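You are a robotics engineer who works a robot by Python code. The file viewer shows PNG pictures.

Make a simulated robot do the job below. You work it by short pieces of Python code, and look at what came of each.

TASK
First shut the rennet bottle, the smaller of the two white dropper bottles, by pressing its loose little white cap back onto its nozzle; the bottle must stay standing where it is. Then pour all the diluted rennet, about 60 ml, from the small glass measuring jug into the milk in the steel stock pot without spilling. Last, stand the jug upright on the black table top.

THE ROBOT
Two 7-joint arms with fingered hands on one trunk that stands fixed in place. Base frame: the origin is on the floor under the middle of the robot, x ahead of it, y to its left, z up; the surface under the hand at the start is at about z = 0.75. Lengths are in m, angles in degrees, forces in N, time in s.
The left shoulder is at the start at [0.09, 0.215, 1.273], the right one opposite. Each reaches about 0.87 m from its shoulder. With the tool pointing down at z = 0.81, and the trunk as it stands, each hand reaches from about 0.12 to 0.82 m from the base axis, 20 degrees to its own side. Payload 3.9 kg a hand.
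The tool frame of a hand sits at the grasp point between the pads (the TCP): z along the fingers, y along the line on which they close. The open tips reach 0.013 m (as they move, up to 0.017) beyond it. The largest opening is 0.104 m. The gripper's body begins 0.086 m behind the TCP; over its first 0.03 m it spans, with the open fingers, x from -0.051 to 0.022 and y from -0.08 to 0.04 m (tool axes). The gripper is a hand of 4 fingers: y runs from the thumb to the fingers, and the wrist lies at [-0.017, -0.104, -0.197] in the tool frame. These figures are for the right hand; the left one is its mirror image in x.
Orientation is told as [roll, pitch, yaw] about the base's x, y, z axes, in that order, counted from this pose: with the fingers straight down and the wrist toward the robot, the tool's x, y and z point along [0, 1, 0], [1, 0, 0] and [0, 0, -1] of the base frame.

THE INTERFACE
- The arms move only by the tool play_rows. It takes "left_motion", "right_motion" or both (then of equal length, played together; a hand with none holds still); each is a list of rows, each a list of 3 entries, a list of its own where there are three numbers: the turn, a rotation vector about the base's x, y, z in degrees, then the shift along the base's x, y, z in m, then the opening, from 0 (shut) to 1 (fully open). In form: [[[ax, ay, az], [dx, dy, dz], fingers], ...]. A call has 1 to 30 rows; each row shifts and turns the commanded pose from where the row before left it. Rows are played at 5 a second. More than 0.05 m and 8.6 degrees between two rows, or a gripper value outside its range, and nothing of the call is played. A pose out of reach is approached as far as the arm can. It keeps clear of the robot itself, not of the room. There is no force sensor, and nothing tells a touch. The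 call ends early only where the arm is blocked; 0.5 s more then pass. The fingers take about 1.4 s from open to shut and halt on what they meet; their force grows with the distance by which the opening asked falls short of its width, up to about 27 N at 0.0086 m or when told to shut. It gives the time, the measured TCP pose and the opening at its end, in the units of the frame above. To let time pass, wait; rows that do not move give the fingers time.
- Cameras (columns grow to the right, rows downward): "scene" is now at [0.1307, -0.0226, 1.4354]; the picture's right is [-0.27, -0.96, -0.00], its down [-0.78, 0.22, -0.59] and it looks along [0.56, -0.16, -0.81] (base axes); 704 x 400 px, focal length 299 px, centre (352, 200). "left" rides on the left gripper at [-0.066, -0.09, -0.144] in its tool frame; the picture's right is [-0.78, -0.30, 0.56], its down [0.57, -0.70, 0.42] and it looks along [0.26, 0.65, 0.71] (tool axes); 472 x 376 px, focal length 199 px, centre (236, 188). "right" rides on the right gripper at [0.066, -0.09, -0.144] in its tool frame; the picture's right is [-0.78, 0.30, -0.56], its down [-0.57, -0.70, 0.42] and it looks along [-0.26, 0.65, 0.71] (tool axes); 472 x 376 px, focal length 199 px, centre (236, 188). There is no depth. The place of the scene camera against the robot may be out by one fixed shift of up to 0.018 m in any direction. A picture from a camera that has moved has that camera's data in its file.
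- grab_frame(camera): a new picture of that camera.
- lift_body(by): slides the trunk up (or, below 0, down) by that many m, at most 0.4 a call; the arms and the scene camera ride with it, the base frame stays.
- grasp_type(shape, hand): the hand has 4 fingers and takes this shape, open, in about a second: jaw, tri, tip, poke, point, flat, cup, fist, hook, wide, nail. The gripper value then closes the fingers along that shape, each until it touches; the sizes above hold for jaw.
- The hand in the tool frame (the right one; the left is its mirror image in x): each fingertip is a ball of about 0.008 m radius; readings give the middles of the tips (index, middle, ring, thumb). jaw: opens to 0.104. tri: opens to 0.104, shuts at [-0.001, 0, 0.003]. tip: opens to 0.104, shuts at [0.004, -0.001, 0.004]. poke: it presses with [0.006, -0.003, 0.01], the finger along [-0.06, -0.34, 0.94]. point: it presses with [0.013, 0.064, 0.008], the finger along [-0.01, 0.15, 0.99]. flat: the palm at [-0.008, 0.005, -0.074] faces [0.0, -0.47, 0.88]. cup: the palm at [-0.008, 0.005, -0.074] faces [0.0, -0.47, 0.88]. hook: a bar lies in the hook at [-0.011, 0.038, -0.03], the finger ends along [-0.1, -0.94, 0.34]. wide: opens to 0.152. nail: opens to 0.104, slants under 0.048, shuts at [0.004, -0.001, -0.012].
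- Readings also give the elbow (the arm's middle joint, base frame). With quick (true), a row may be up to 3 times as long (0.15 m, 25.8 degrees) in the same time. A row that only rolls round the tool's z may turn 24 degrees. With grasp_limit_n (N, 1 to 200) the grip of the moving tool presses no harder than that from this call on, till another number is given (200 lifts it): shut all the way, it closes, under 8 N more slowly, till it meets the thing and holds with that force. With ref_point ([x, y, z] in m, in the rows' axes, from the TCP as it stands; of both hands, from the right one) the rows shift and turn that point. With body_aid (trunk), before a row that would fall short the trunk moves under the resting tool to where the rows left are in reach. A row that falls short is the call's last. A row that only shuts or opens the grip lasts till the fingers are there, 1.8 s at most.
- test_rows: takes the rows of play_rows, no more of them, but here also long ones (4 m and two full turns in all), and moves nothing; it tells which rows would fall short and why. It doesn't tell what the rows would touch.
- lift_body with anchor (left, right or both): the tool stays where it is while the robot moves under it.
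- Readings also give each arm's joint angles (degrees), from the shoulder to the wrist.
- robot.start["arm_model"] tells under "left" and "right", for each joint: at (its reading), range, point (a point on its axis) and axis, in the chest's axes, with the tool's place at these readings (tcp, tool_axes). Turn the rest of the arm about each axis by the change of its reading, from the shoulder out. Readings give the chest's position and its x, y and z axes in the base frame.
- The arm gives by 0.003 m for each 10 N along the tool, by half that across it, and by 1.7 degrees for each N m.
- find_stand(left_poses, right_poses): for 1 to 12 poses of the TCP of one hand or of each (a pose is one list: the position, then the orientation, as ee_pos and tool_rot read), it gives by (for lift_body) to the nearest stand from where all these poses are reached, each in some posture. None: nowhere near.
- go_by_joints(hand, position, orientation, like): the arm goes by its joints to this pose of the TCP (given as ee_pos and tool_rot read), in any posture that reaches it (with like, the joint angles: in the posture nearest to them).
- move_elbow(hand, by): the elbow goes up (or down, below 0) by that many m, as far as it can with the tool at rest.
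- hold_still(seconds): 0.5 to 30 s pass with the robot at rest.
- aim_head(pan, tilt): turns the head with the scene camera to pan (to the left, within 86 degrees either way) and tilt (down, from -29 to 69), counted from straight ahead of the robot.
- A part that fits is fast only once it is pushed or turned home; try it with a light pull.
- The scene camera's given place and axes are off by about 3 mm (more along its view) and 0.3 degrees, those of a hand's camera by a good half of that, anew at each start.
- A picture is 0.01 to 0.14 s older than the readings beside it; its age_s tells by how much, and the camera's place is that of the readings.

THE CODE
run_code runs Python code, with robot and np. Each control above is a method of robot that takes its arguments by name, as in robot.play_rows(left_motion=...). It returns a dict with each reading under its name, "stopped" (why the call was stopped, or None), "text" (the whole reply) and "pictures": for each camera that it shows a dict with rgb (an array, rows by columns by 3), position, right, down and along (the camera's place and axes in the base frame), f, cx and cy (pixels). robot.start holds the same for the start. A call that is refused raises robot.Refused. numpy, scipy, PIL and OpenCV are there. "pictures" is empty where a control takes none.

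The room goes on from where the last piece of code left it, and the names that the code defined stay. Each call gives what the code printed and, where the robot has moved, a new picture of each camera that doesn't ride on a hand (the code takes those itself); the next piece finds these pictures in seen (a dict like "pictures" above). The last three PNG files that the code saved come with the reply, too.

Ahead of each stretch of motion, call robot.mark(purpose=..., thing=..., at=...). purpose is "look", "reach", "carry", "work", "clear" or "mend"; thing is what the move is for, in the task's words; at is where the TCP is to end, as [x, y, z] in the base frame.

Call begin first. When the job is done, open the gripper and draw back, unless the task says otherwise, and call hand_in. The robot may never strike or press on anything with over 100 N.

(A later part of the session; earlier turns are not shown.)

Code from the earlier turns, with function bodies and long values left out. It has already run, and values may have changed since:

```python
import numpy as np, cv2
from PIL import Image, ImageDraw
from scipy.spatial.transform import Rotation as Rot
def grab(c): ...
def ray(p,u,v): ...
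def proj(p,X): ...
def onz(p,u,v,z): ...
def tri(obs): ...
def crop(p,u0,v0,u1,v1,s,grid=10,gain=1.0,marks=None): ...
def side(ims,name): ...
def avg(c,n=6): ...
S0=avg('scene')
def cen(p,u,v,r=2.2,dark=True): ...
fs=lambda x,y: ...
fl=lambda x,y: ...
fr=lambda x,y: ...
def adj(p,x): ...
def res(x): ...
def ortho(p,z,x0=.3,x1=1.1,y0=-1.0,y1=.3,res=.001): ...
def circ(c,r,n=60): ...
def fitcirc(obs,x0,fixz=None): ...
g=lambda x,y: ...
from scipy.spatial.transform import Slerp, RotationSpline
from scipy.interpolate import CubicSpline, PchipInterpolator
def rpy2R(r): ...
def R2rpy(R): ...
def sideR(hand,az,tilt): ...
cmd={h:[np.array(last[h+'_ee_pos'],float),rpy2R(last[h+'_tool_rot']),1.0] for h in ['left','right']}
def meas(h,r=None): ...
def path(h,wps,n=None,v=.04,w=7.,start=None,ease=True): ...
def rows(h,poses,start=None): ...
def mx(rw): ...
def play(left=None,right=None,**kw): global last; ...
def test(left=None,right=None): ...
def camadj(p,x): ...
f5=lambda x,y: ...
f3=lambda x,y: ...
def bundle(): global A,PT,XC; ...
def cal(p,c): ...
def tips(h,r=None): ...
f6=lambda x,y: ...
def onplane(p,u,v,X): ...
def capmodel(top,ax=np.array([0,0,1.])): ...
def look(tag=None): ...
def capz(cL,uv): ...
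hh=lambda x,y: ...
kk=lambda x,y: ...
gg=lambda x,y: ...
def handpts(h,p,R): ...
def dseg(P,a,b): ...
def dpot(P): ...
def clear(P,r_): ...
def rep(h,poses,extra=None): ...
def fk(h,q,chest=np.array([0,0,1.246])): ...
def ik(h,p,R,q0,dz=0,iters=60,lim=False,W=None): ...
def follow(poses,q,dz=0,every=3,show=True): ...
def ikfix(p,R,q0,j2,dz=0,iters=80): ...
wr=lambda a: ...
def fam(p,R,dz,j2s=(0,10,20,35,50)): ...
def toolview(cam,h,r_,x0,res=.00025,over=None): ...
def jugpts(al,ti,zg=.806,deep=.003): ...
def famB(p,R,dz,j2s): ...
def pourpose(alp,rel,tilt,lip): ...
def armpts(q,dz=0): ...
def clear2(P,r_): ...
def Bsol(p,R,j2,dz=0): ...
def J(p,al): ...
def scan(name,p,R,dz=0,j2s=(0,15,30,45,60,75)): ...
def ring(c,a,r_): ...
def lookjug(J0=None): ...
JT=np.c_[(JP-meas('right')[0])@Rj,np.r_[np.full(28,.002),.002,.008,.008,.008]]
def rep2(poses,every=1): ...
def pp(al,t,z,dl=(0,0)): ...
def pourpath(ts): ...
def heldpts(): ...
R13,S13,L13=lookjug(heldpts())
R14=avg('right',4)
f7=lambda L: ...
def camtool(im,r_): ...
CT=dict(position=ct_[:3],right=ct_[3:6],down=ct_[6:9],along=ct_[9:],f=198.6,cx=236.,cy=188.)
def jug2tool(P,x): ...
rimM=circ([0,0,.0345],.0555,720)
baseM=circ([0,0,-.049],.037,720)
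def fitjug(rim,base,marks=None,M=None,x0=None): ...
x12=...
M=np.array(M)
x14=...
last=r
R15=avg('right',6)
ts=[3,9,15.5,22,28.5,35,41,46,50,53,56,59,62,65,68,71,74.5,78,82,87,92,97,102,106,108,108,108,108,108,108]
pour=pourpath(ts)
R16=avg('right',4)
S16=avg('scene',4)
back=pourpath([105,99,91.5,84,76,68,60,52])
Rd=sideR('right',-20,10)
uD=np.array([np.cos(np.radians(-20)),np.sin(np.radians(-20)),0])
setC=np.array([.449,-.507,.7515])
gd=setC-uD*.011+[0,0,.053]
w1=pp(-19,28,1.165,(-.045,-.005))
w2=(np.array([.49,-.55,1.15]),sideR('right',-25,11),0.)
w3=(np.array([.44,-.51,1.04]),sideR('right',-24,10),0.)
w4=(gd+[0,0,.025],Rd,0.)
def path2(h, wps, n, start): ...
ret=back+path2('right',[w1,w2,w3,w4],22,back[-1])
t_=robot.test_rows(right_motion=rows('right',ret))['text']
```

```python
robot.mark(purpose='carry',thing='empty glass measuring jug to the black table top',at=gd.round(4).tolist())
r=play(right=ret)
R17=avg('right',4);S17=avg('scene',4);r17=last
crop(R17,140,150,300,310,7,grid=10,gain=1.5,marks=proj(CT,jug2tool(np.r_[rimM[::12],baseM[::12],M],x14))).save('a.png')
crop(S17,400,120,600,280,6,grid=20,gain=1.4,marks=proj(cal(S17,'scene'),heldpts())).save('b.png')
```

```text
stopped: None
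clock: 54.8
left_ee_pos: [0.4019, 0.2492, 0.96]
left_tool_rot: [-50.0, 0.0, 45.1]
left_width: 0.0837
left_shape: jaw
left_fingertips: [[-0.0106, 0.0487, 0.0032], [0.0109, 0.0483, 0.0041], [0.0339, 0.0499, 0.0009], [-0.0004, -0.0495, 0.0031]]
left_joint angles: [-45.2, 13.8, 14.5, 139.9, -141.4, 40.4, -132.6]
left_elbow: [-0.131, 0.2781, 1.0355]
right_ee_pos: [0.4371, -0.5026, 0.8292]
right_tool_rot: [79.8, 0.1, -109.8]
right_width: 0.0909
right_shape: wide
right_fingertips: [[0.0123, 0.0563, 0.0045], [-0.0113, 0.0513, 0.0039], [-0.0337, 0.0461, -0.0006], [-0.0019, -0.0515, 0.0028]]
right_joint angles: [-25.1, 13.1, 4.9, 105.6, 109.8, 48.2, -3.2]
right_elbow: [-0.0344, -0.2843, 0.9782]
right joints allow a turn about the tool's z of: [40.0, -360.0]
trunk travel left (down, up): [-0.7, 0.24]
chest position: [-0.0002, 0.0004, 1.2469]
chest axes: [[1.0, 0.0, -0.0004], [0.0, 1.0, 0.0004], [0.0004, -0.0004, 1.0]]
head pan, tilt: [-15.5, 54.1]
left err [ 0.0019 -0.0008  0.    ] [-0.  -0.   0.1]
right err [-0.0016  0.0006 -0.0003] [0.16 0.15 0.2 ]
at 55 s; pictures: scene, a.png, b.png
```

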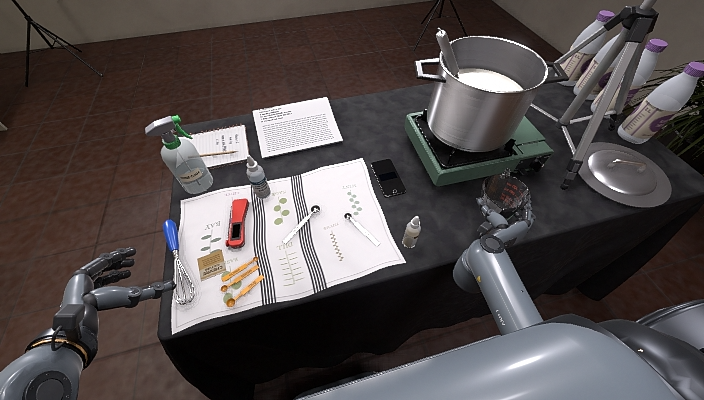

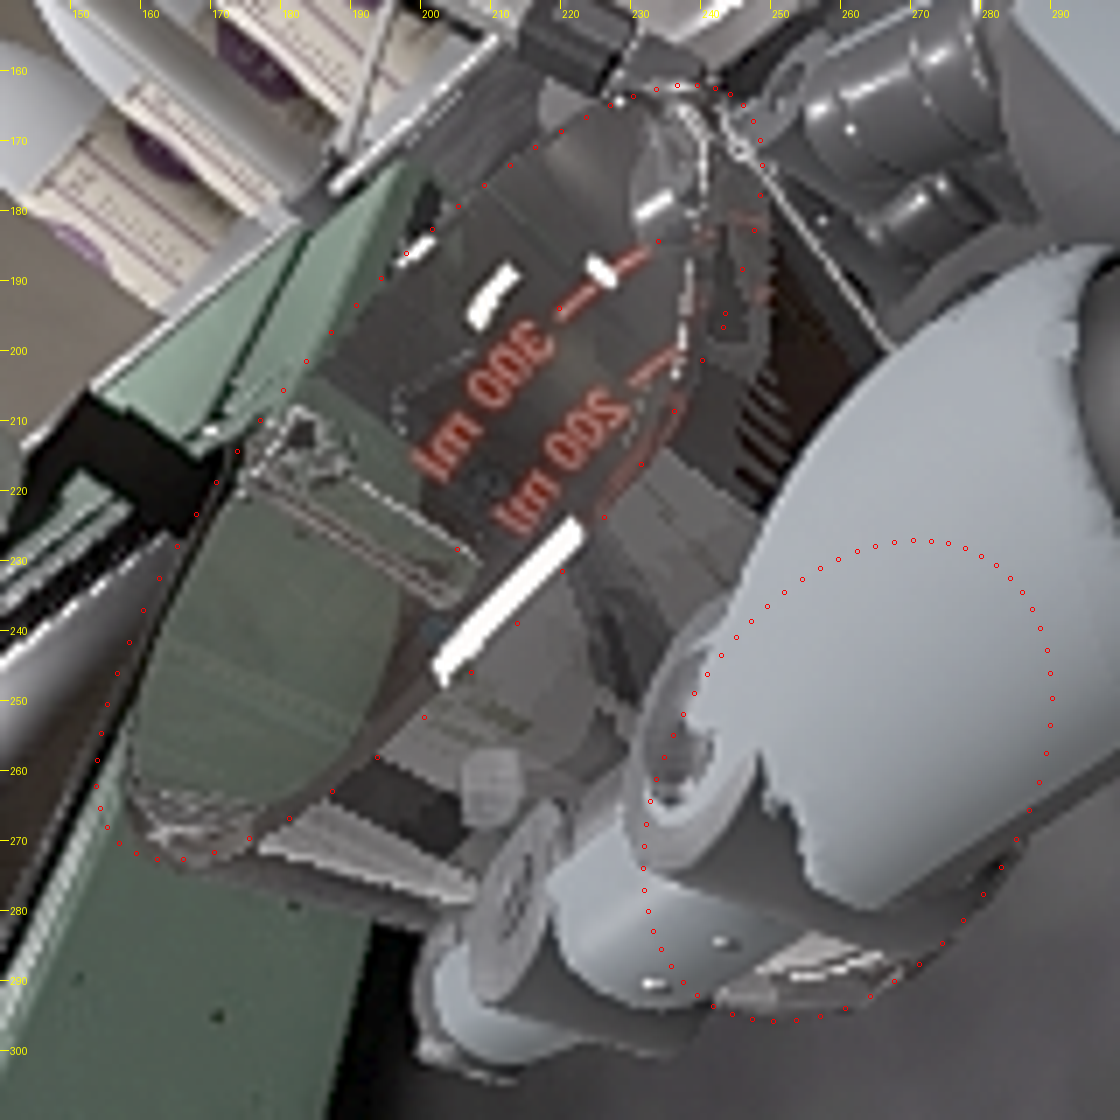

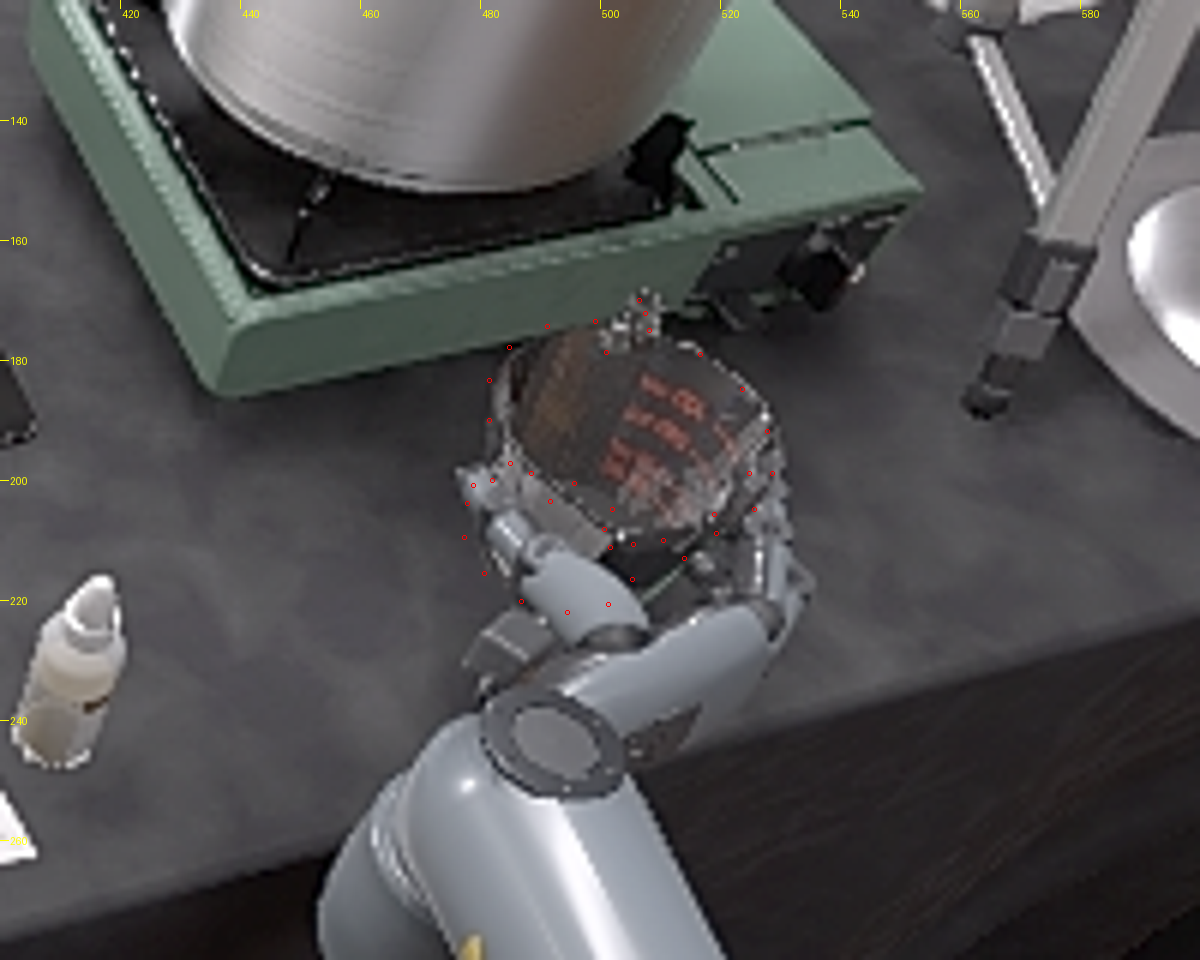

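```python
x17=fitjug(f7([(680,80),(620,95),(540,138),(440,218),(400,258),(300,385),(200,545),(150,665),(126,770),(140,840),(190,868),(380,748),(440,682),(580,530)]),f7([(720,1003),(800,1014),(870,1000),(960,930),(1025,850)]),f7([(650,250),(558,315),(715,332),(478,565)]),M)
p,R=meas('right')
ax_=jug2tool(np.array([[0,0,1.]]),x17)-jug2tool(np.zeros((1,3)),x17);ax_=(ax_@R.T)[0];print('axis',ax_,np.degrees(np.arccos(ax_[2])))
Bp=p+jug2tool(circ([0,0,-.051],.035,36),x17)@R.T;print(Bp.mean(0),Bp[:,2].min(),Bp[:,2].max())
crop(R17,140,150,300,310,7,grid=10,gain=1.5,marks=proj(CT,jug2tool(np.r_[rimM[::12],baseM[::12],M],x17))).save('a.png')
```

```text
jug mm [ 9.9 -0.7 -2.6] deg [-0.7  5.9  0.5] rms 1.55
axis [0.0392 0.0033 0.9992] 2.2566380186429273
[ 0.4445 -0.5063  0.7763] 0.7749206774746615 0.7776763885278171
at 55 s; pictures: a.png
```

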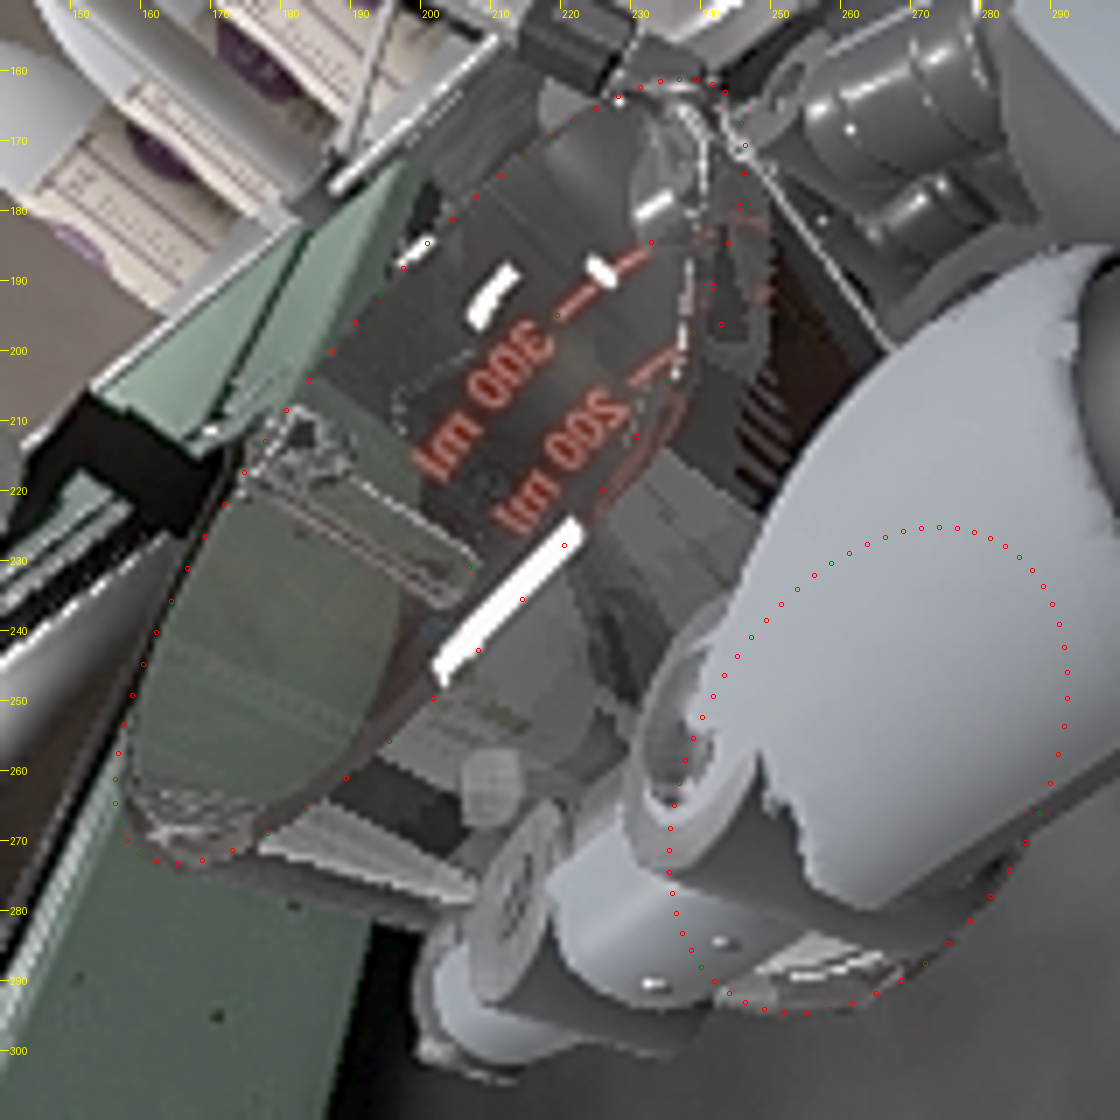

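```python
Rd2=sideR('right',-20,7.5);c0=cmd['right'][0].copy();sl=Slerp([0,1],Rot.from_matrix([Rd,Rd2]))
dn=[[c0-[0,0,d],sl(s).as_matrix(),0.] for d,s in [(.005,.3),(.012,.7),(.018,1),(.022,1),(.025,1),(.0268,1),(.0268,1)]]
pe=dn[-1][0]
dn+=[[pe,Rd2,.62],[pe,Rd2,.7],[pe,Rd2,.8]]
t_=robot.test_rows(right_motion=rows('right',dn))['text'];print(t_)
assert 'every row is in reach' in t_
r=play(right=dn)
R18=avg('right',4);S18=avg('scene',4);r18=last
jc2=np.array([.446,-.5063])
pts=np.r_[circ([*jc2,.8368],.0555,48),circ([*jc2,.7535],.037,48)]
crop(R18,130,140,310,320,6,grid=10,gain=1.5,marks=proj(cal(R18,'right'),pts)).save('a.png')
crop(S18,440,140,570,260,8,grid=20,gain=1.4,marks=proj(cal(S18,'scene'),pts)).save('b.png')
```

```text
every row is in reach
right fingertips at the last pose, as now bent (base frame): [[0.425, -0.558, 0.814], [0.423, -0.553, 0.791], [0.418, -0.546, 0.769], [0.459, -0.456, 0.8]]
stopped: None
clock: 58.6
left_ee_pos: [0.4017, 0.2495, 0.96]
left_tool_rot: [-50.0, -0.1, 45.1]
left_width: 0.0837
left_shape: jaw
left_fingertips: [[-0.0106, 0.0487, 0.0032], [0.0109, 0.0483, 0.0041], [0.0339, 0.0499, 0.0009], [-0.0004, -0.0495, 0.0031]]
left_joint angles: [-45.1, 13.8, 14.5, 139.9, -141.4, 40.4, -132.6]
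left_elbow: [-0.131, 0.2781, 1.0355]
right_ee_pos: [0.4377, -0.502, 0.8041]
right_tool_rot: [82.5, 0.0, -110.0]
right_width: 0.1223
right_shape: wide
right_fingertips: [[0.0137, 0.0678, -0.0014], [-0.0116, 0.069, -0.0004], [-0.0364, 0.0676, -0.0046], [0.0, -0.0693, -0.004]]
right_joint angles: [-22.1, 12.4, 3.0, 97.8, 101.0, 49.1, 7.3]
right_elbow: [-0.0178, -0.2841, 0.9767]
right joints allow a turn about the tool's z of: [50.0, -360.0]
trunk travel left (down, up): [-0.7, 0.24]
chest position: [-0.0002, -0.0005, 1.2469]
chest axes: [[1.0, 0.0, 0.0], [0.0, 1.0, 0.0], [0.0, 0.0, 1.0]]
head pan, tilt: [-15.5, 54.1]
left err [ 0.0017 -0.0005  0.    ] [ 0.07 -0.07  0.1 ]
right err [-0.001   0.0012  0.0014] [-0.  0.  0.]
at 59 s; pictures: scene, a.png, b.png
```

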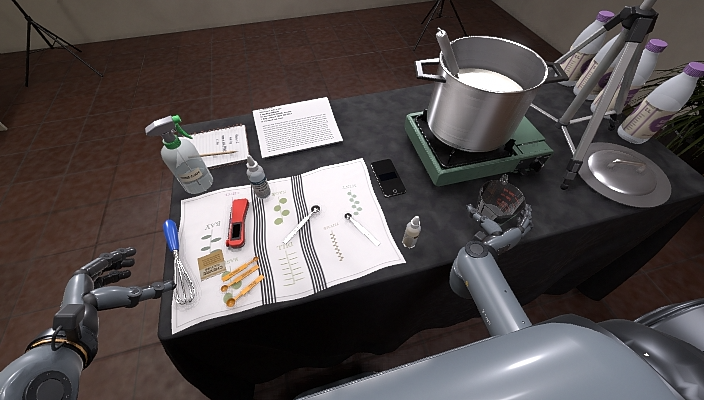

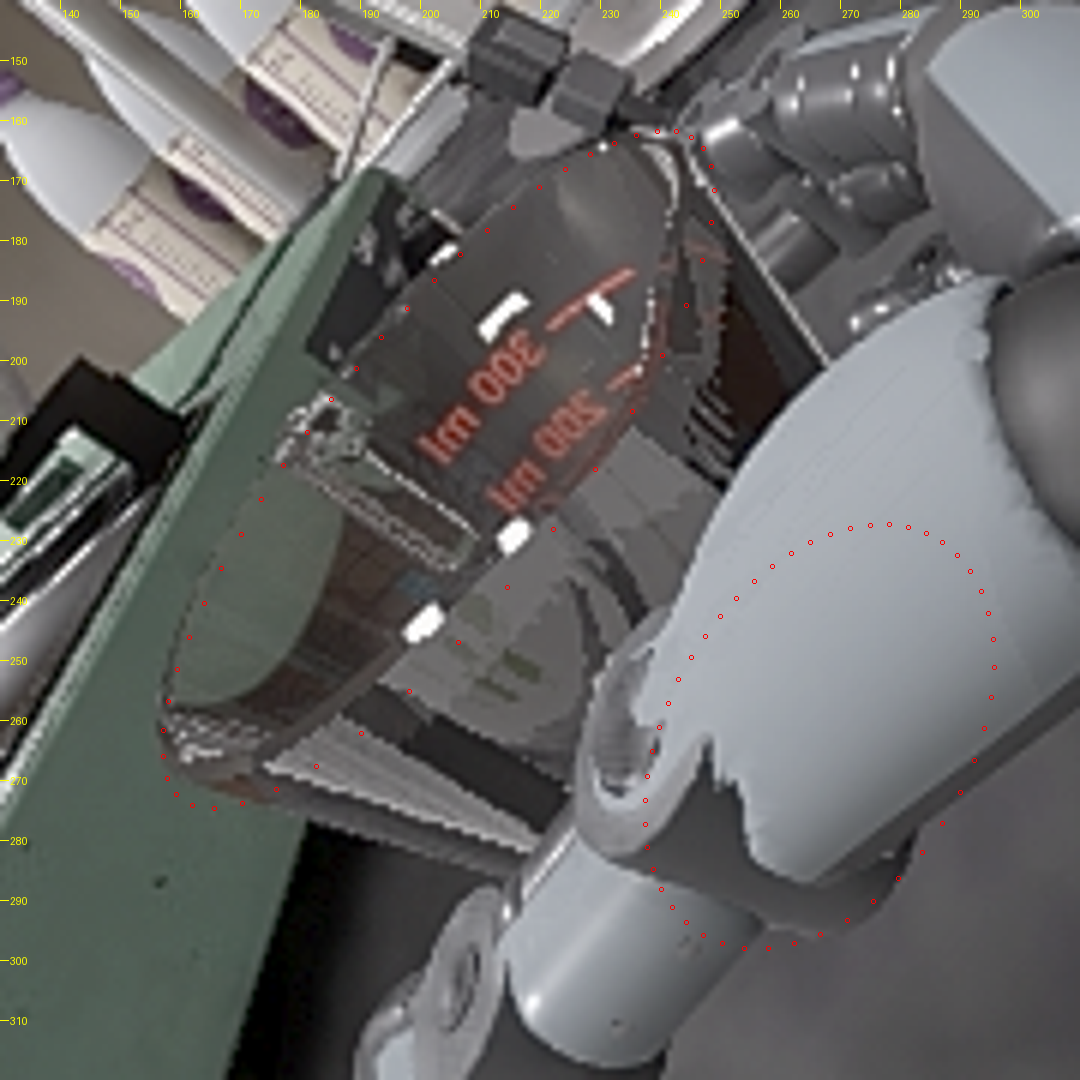

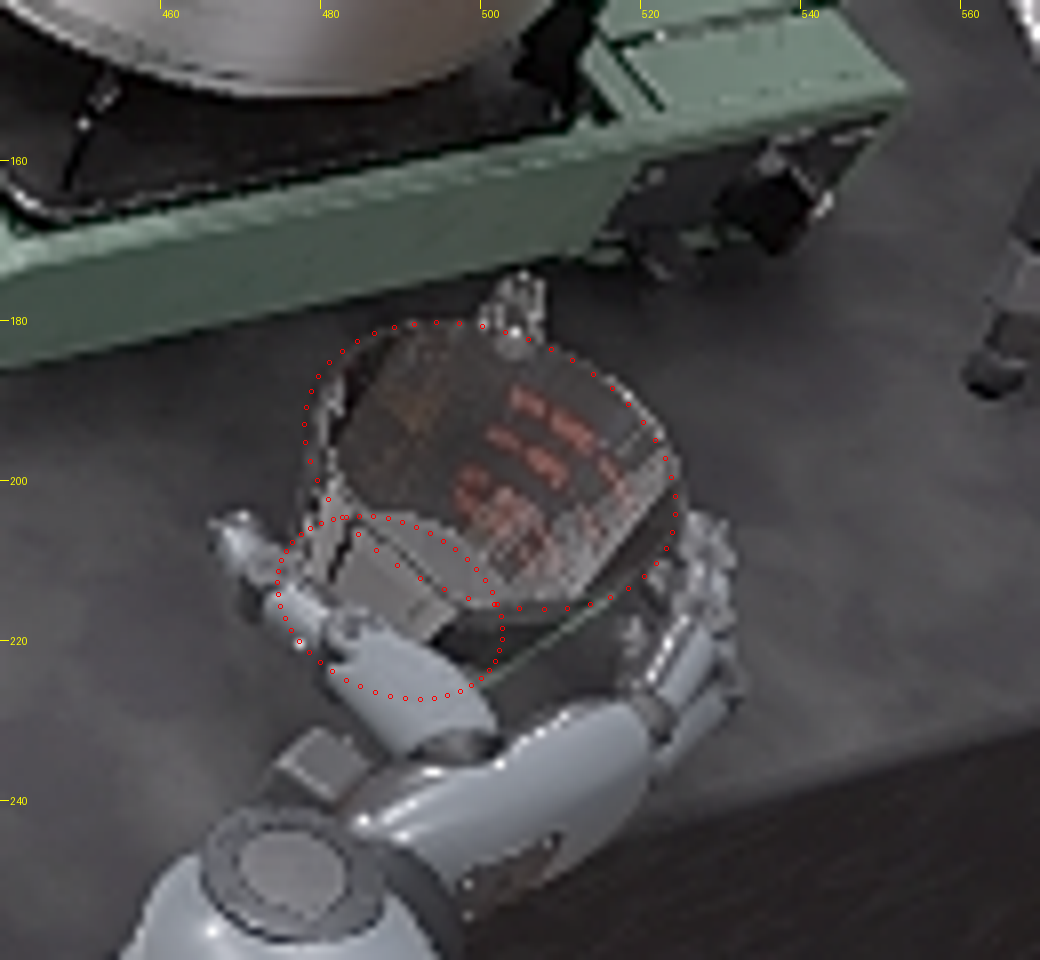

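```python
c0=cmd['right'][0].copy();Re=sideR('right',-15,18)
end=np.array([.345,-.485,.93])
out=path('right',[(c0-Rd2[:,2]*.04+[0,0,.006],Rd2,.92),(c0-Rd2[:,2]*.075+[0,0,.04],sideR('right',-19,10),1.),(end,Re,1.)],n=11)
t_=robot.test_rows(right_motion=rows('right',out))['text'];print(t_)
assert 'every row is in reach' in t_
robot.mark(purpose='clear',thing='glass measuring jug',at=end.tolist())
r=play(right=out)
R19=avg('right',4);S19=avg('scene',6)
crop(S19,150,10,690,340,3,grid=0,gain=1.2).save('a.png')
d=np.abs(S19['rgb'].astype(float)-S0['rgb'].astype(float))
Image.fromarray((d*3).clip(0,255).astype(np.uint8)).resize((1408,800),Image.BICUBIC).save('b.png')
crop(R19,60,100,360,376,4,grid=0,gain=1.4).save('c.png')
```

```text
every row is in reach
right fingertips at the last pose, as now bent (base frame): [[0.329, -0.551, 0.943], [0.323, -0.551, 0.92], [0.313, -0.547, 0.897], [0.359, -0.417, 0.931]]
stopped: None
clock: 61.3
left_ee_pos: [0.4016, 0.2496, 0.96]
left_tool_rot: [-50.0, -0.1, 45.1]
left_width: 0.0837
left_shape: jaw
left_fingertips: [[-0.0106, 0.0487, 0.0032], [0.0109, 0.0483, 0.0041], [0.0339, 0.0499, 0.0009], [-0.0004, -0.0495, 0.0031]]
left_joint angles: [-45.2, 13.8, 14.4, 139.8, -141.4, 40.3, -132.7]
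left_elbow: [-0.131, 0.2781, 1.0355]
right_ee_pos: [0.3446, -0.4863, 0.9294]
right_tool_rot: [71.9, -0.2, -105.2]
right_width: 0.1511
right_shape: wide
right_fingertips: [[0.0147, 0.0832, -0.0135], [-0.0111, 0.0843, -0.0125], [-0.038, 0.0846, -0.0169], [-0.0003, -0.0837, -0.0139]]
right_joint angles: [-50.8, 20.7, 11.6, 137.1, 136.4, 48.9, -22.5]
right_elbow: [-0.1497, -0.3037, 1.065]
right joints allow a turn about the tool's z of: [20.0, -300.0]
trunk travel left (down, up): [-0.7, 0.24]
chest position: [-0.0003, -0.0005, 1.2473]
chest axes: [[1.0, 0.0, 0.0], [0.0, 1.0, 0.0], [0.0, 0.0, 1.0]]
head pan, tilt: [-15.5, 54.1]
left err [ 0.0016 -0.0004  0.    ] [ 0.07 -0.07  0.1 ]
right err [-0.0004 -0.0013 -0.0006] [-0.17  0.15 -0.2 ]
at 61 s; pictures: scene, a.png, b.png, c.png
```

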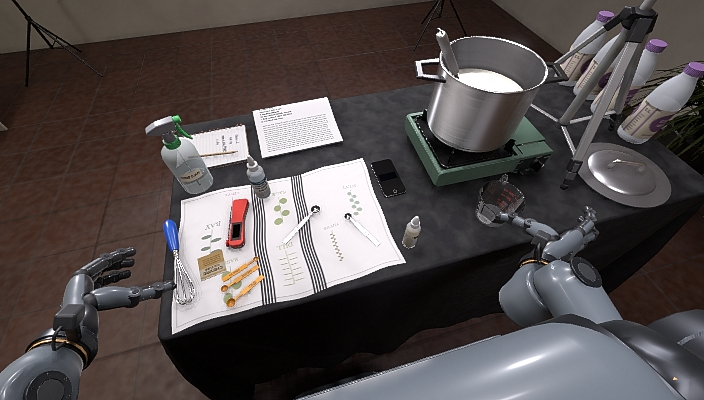

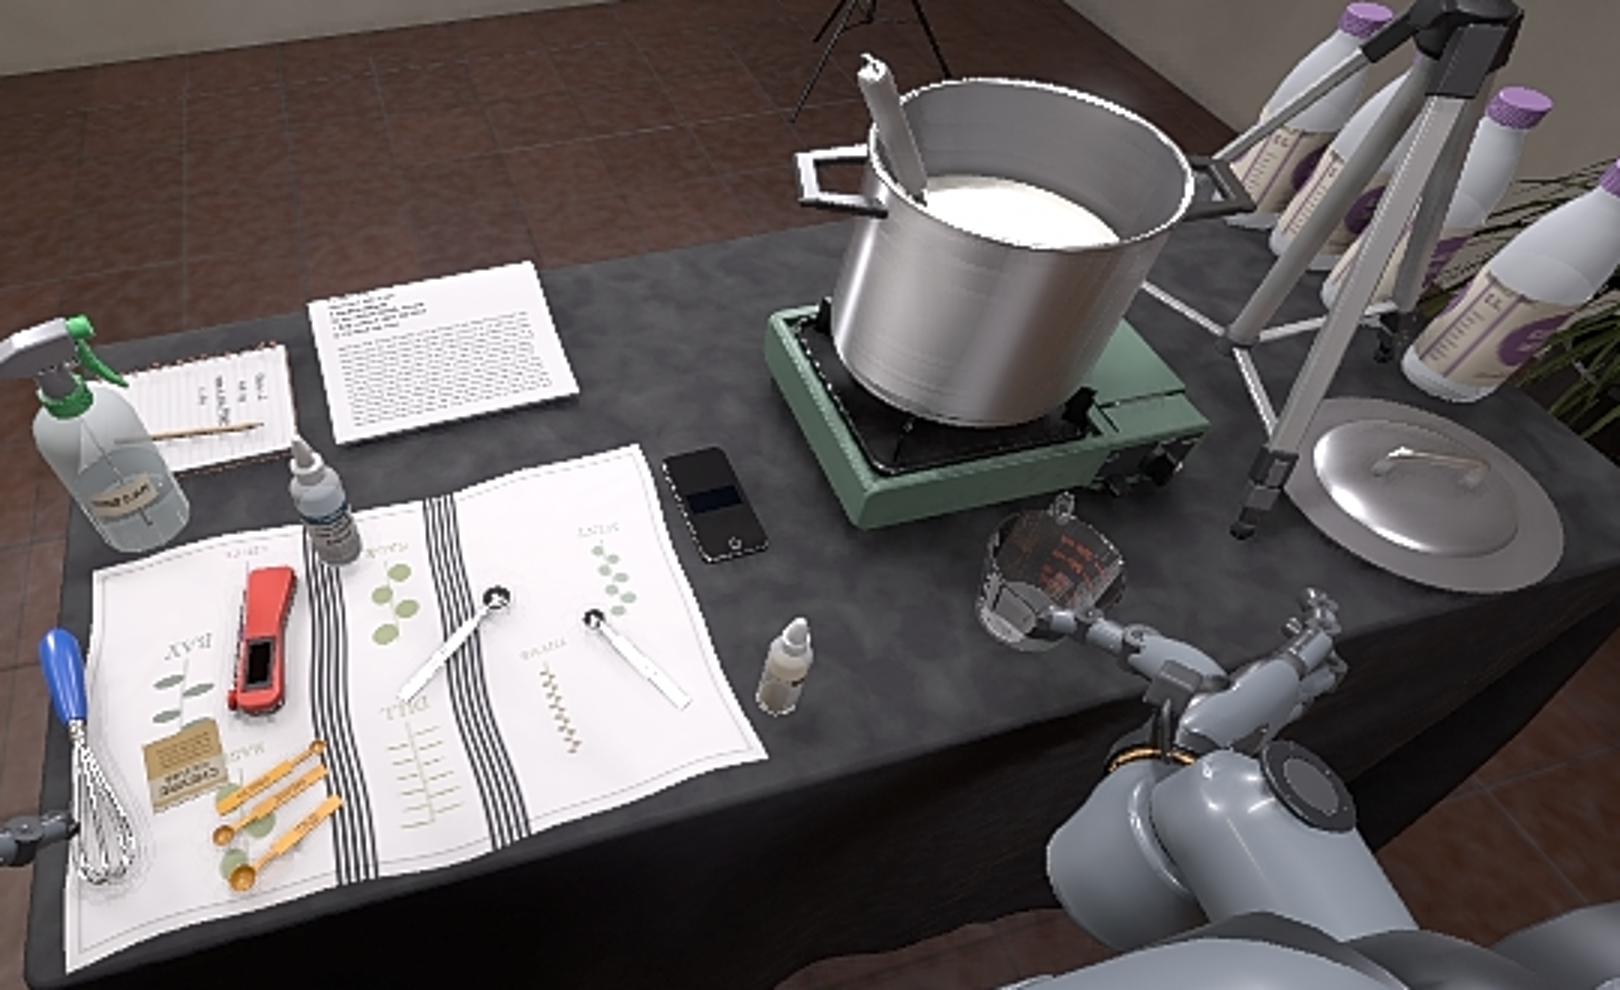

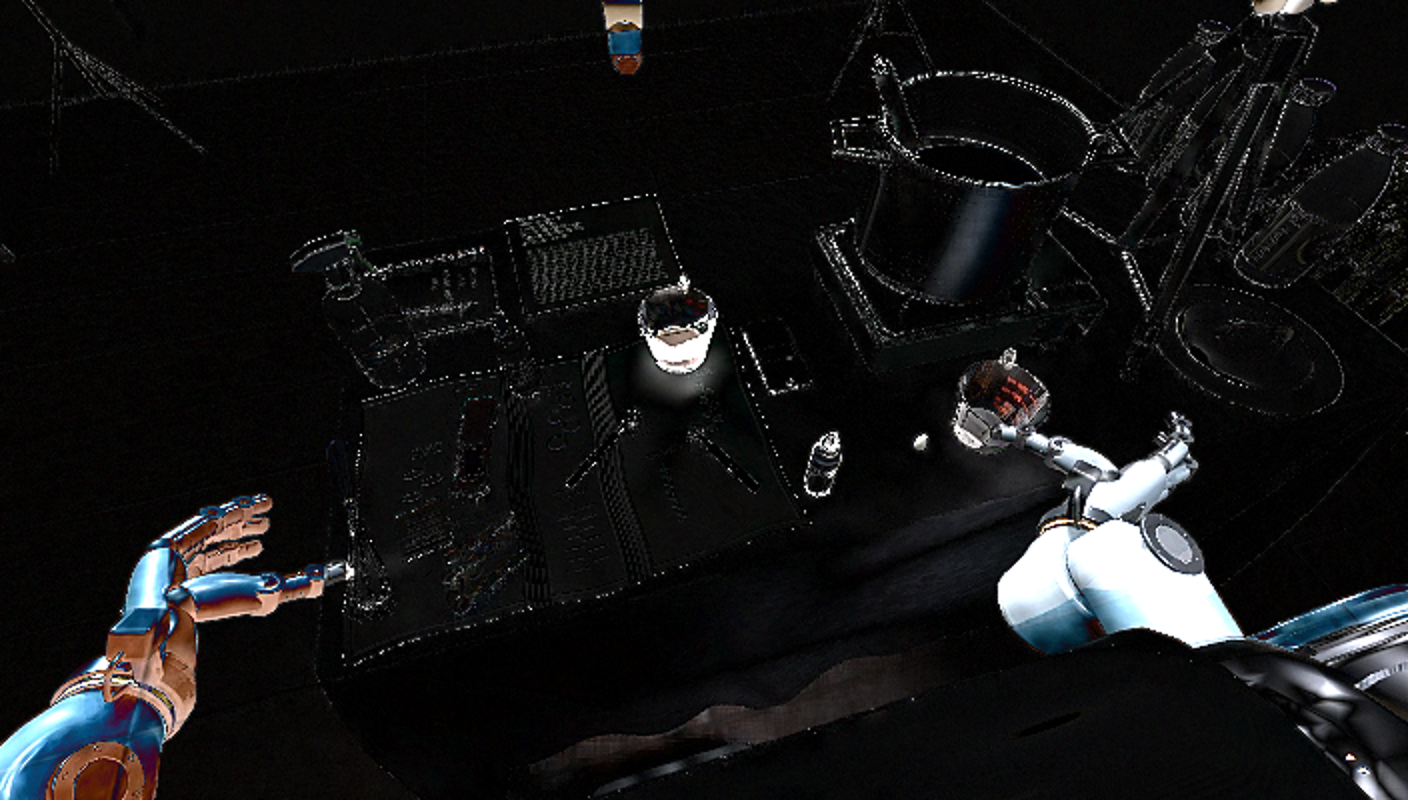

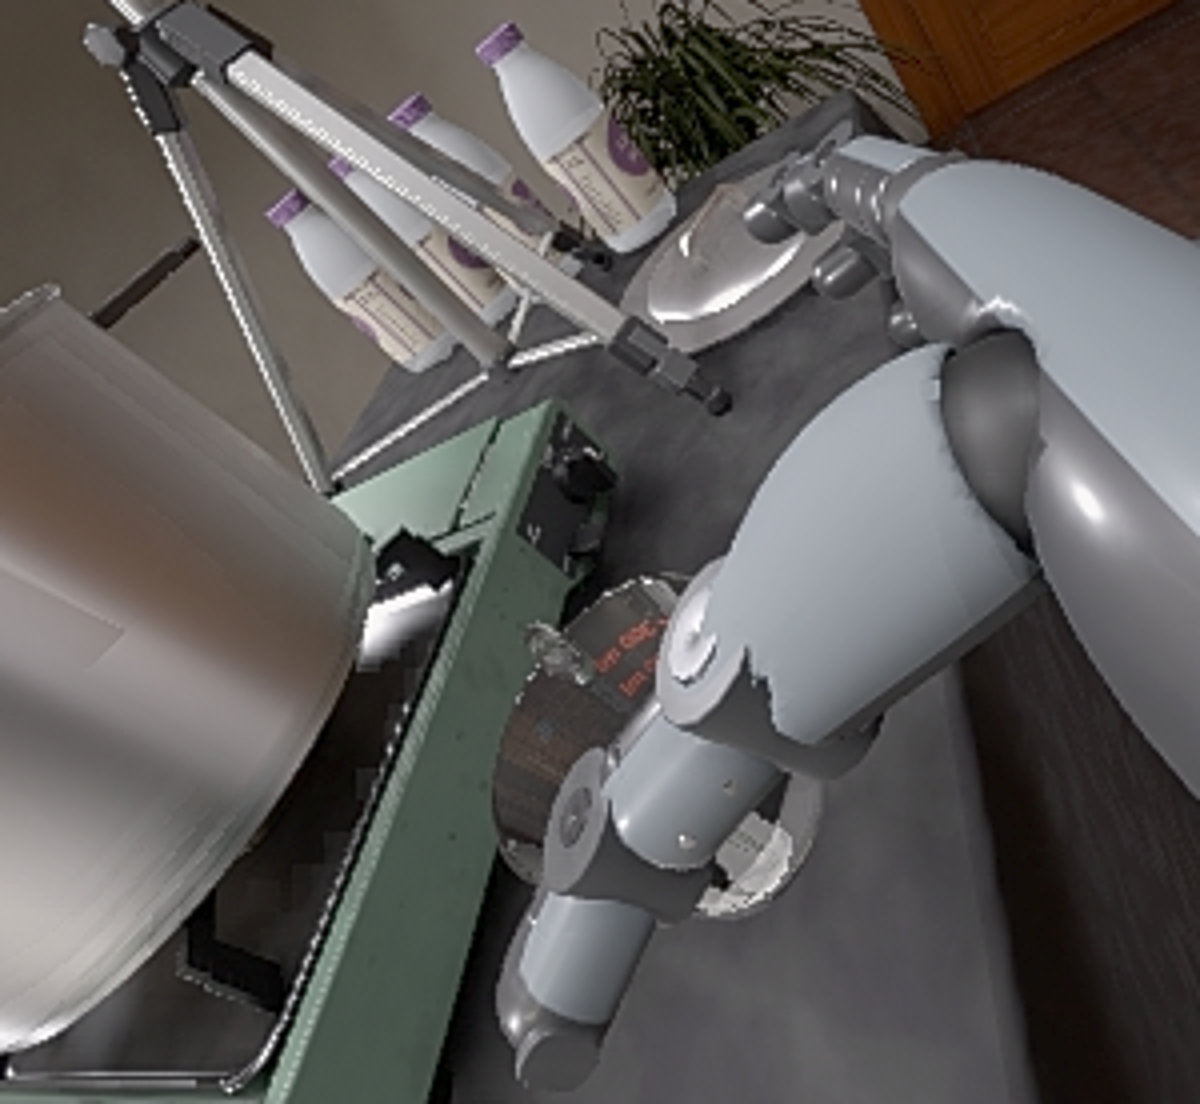

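Request:
hand_in()

```text
Handed in.
```

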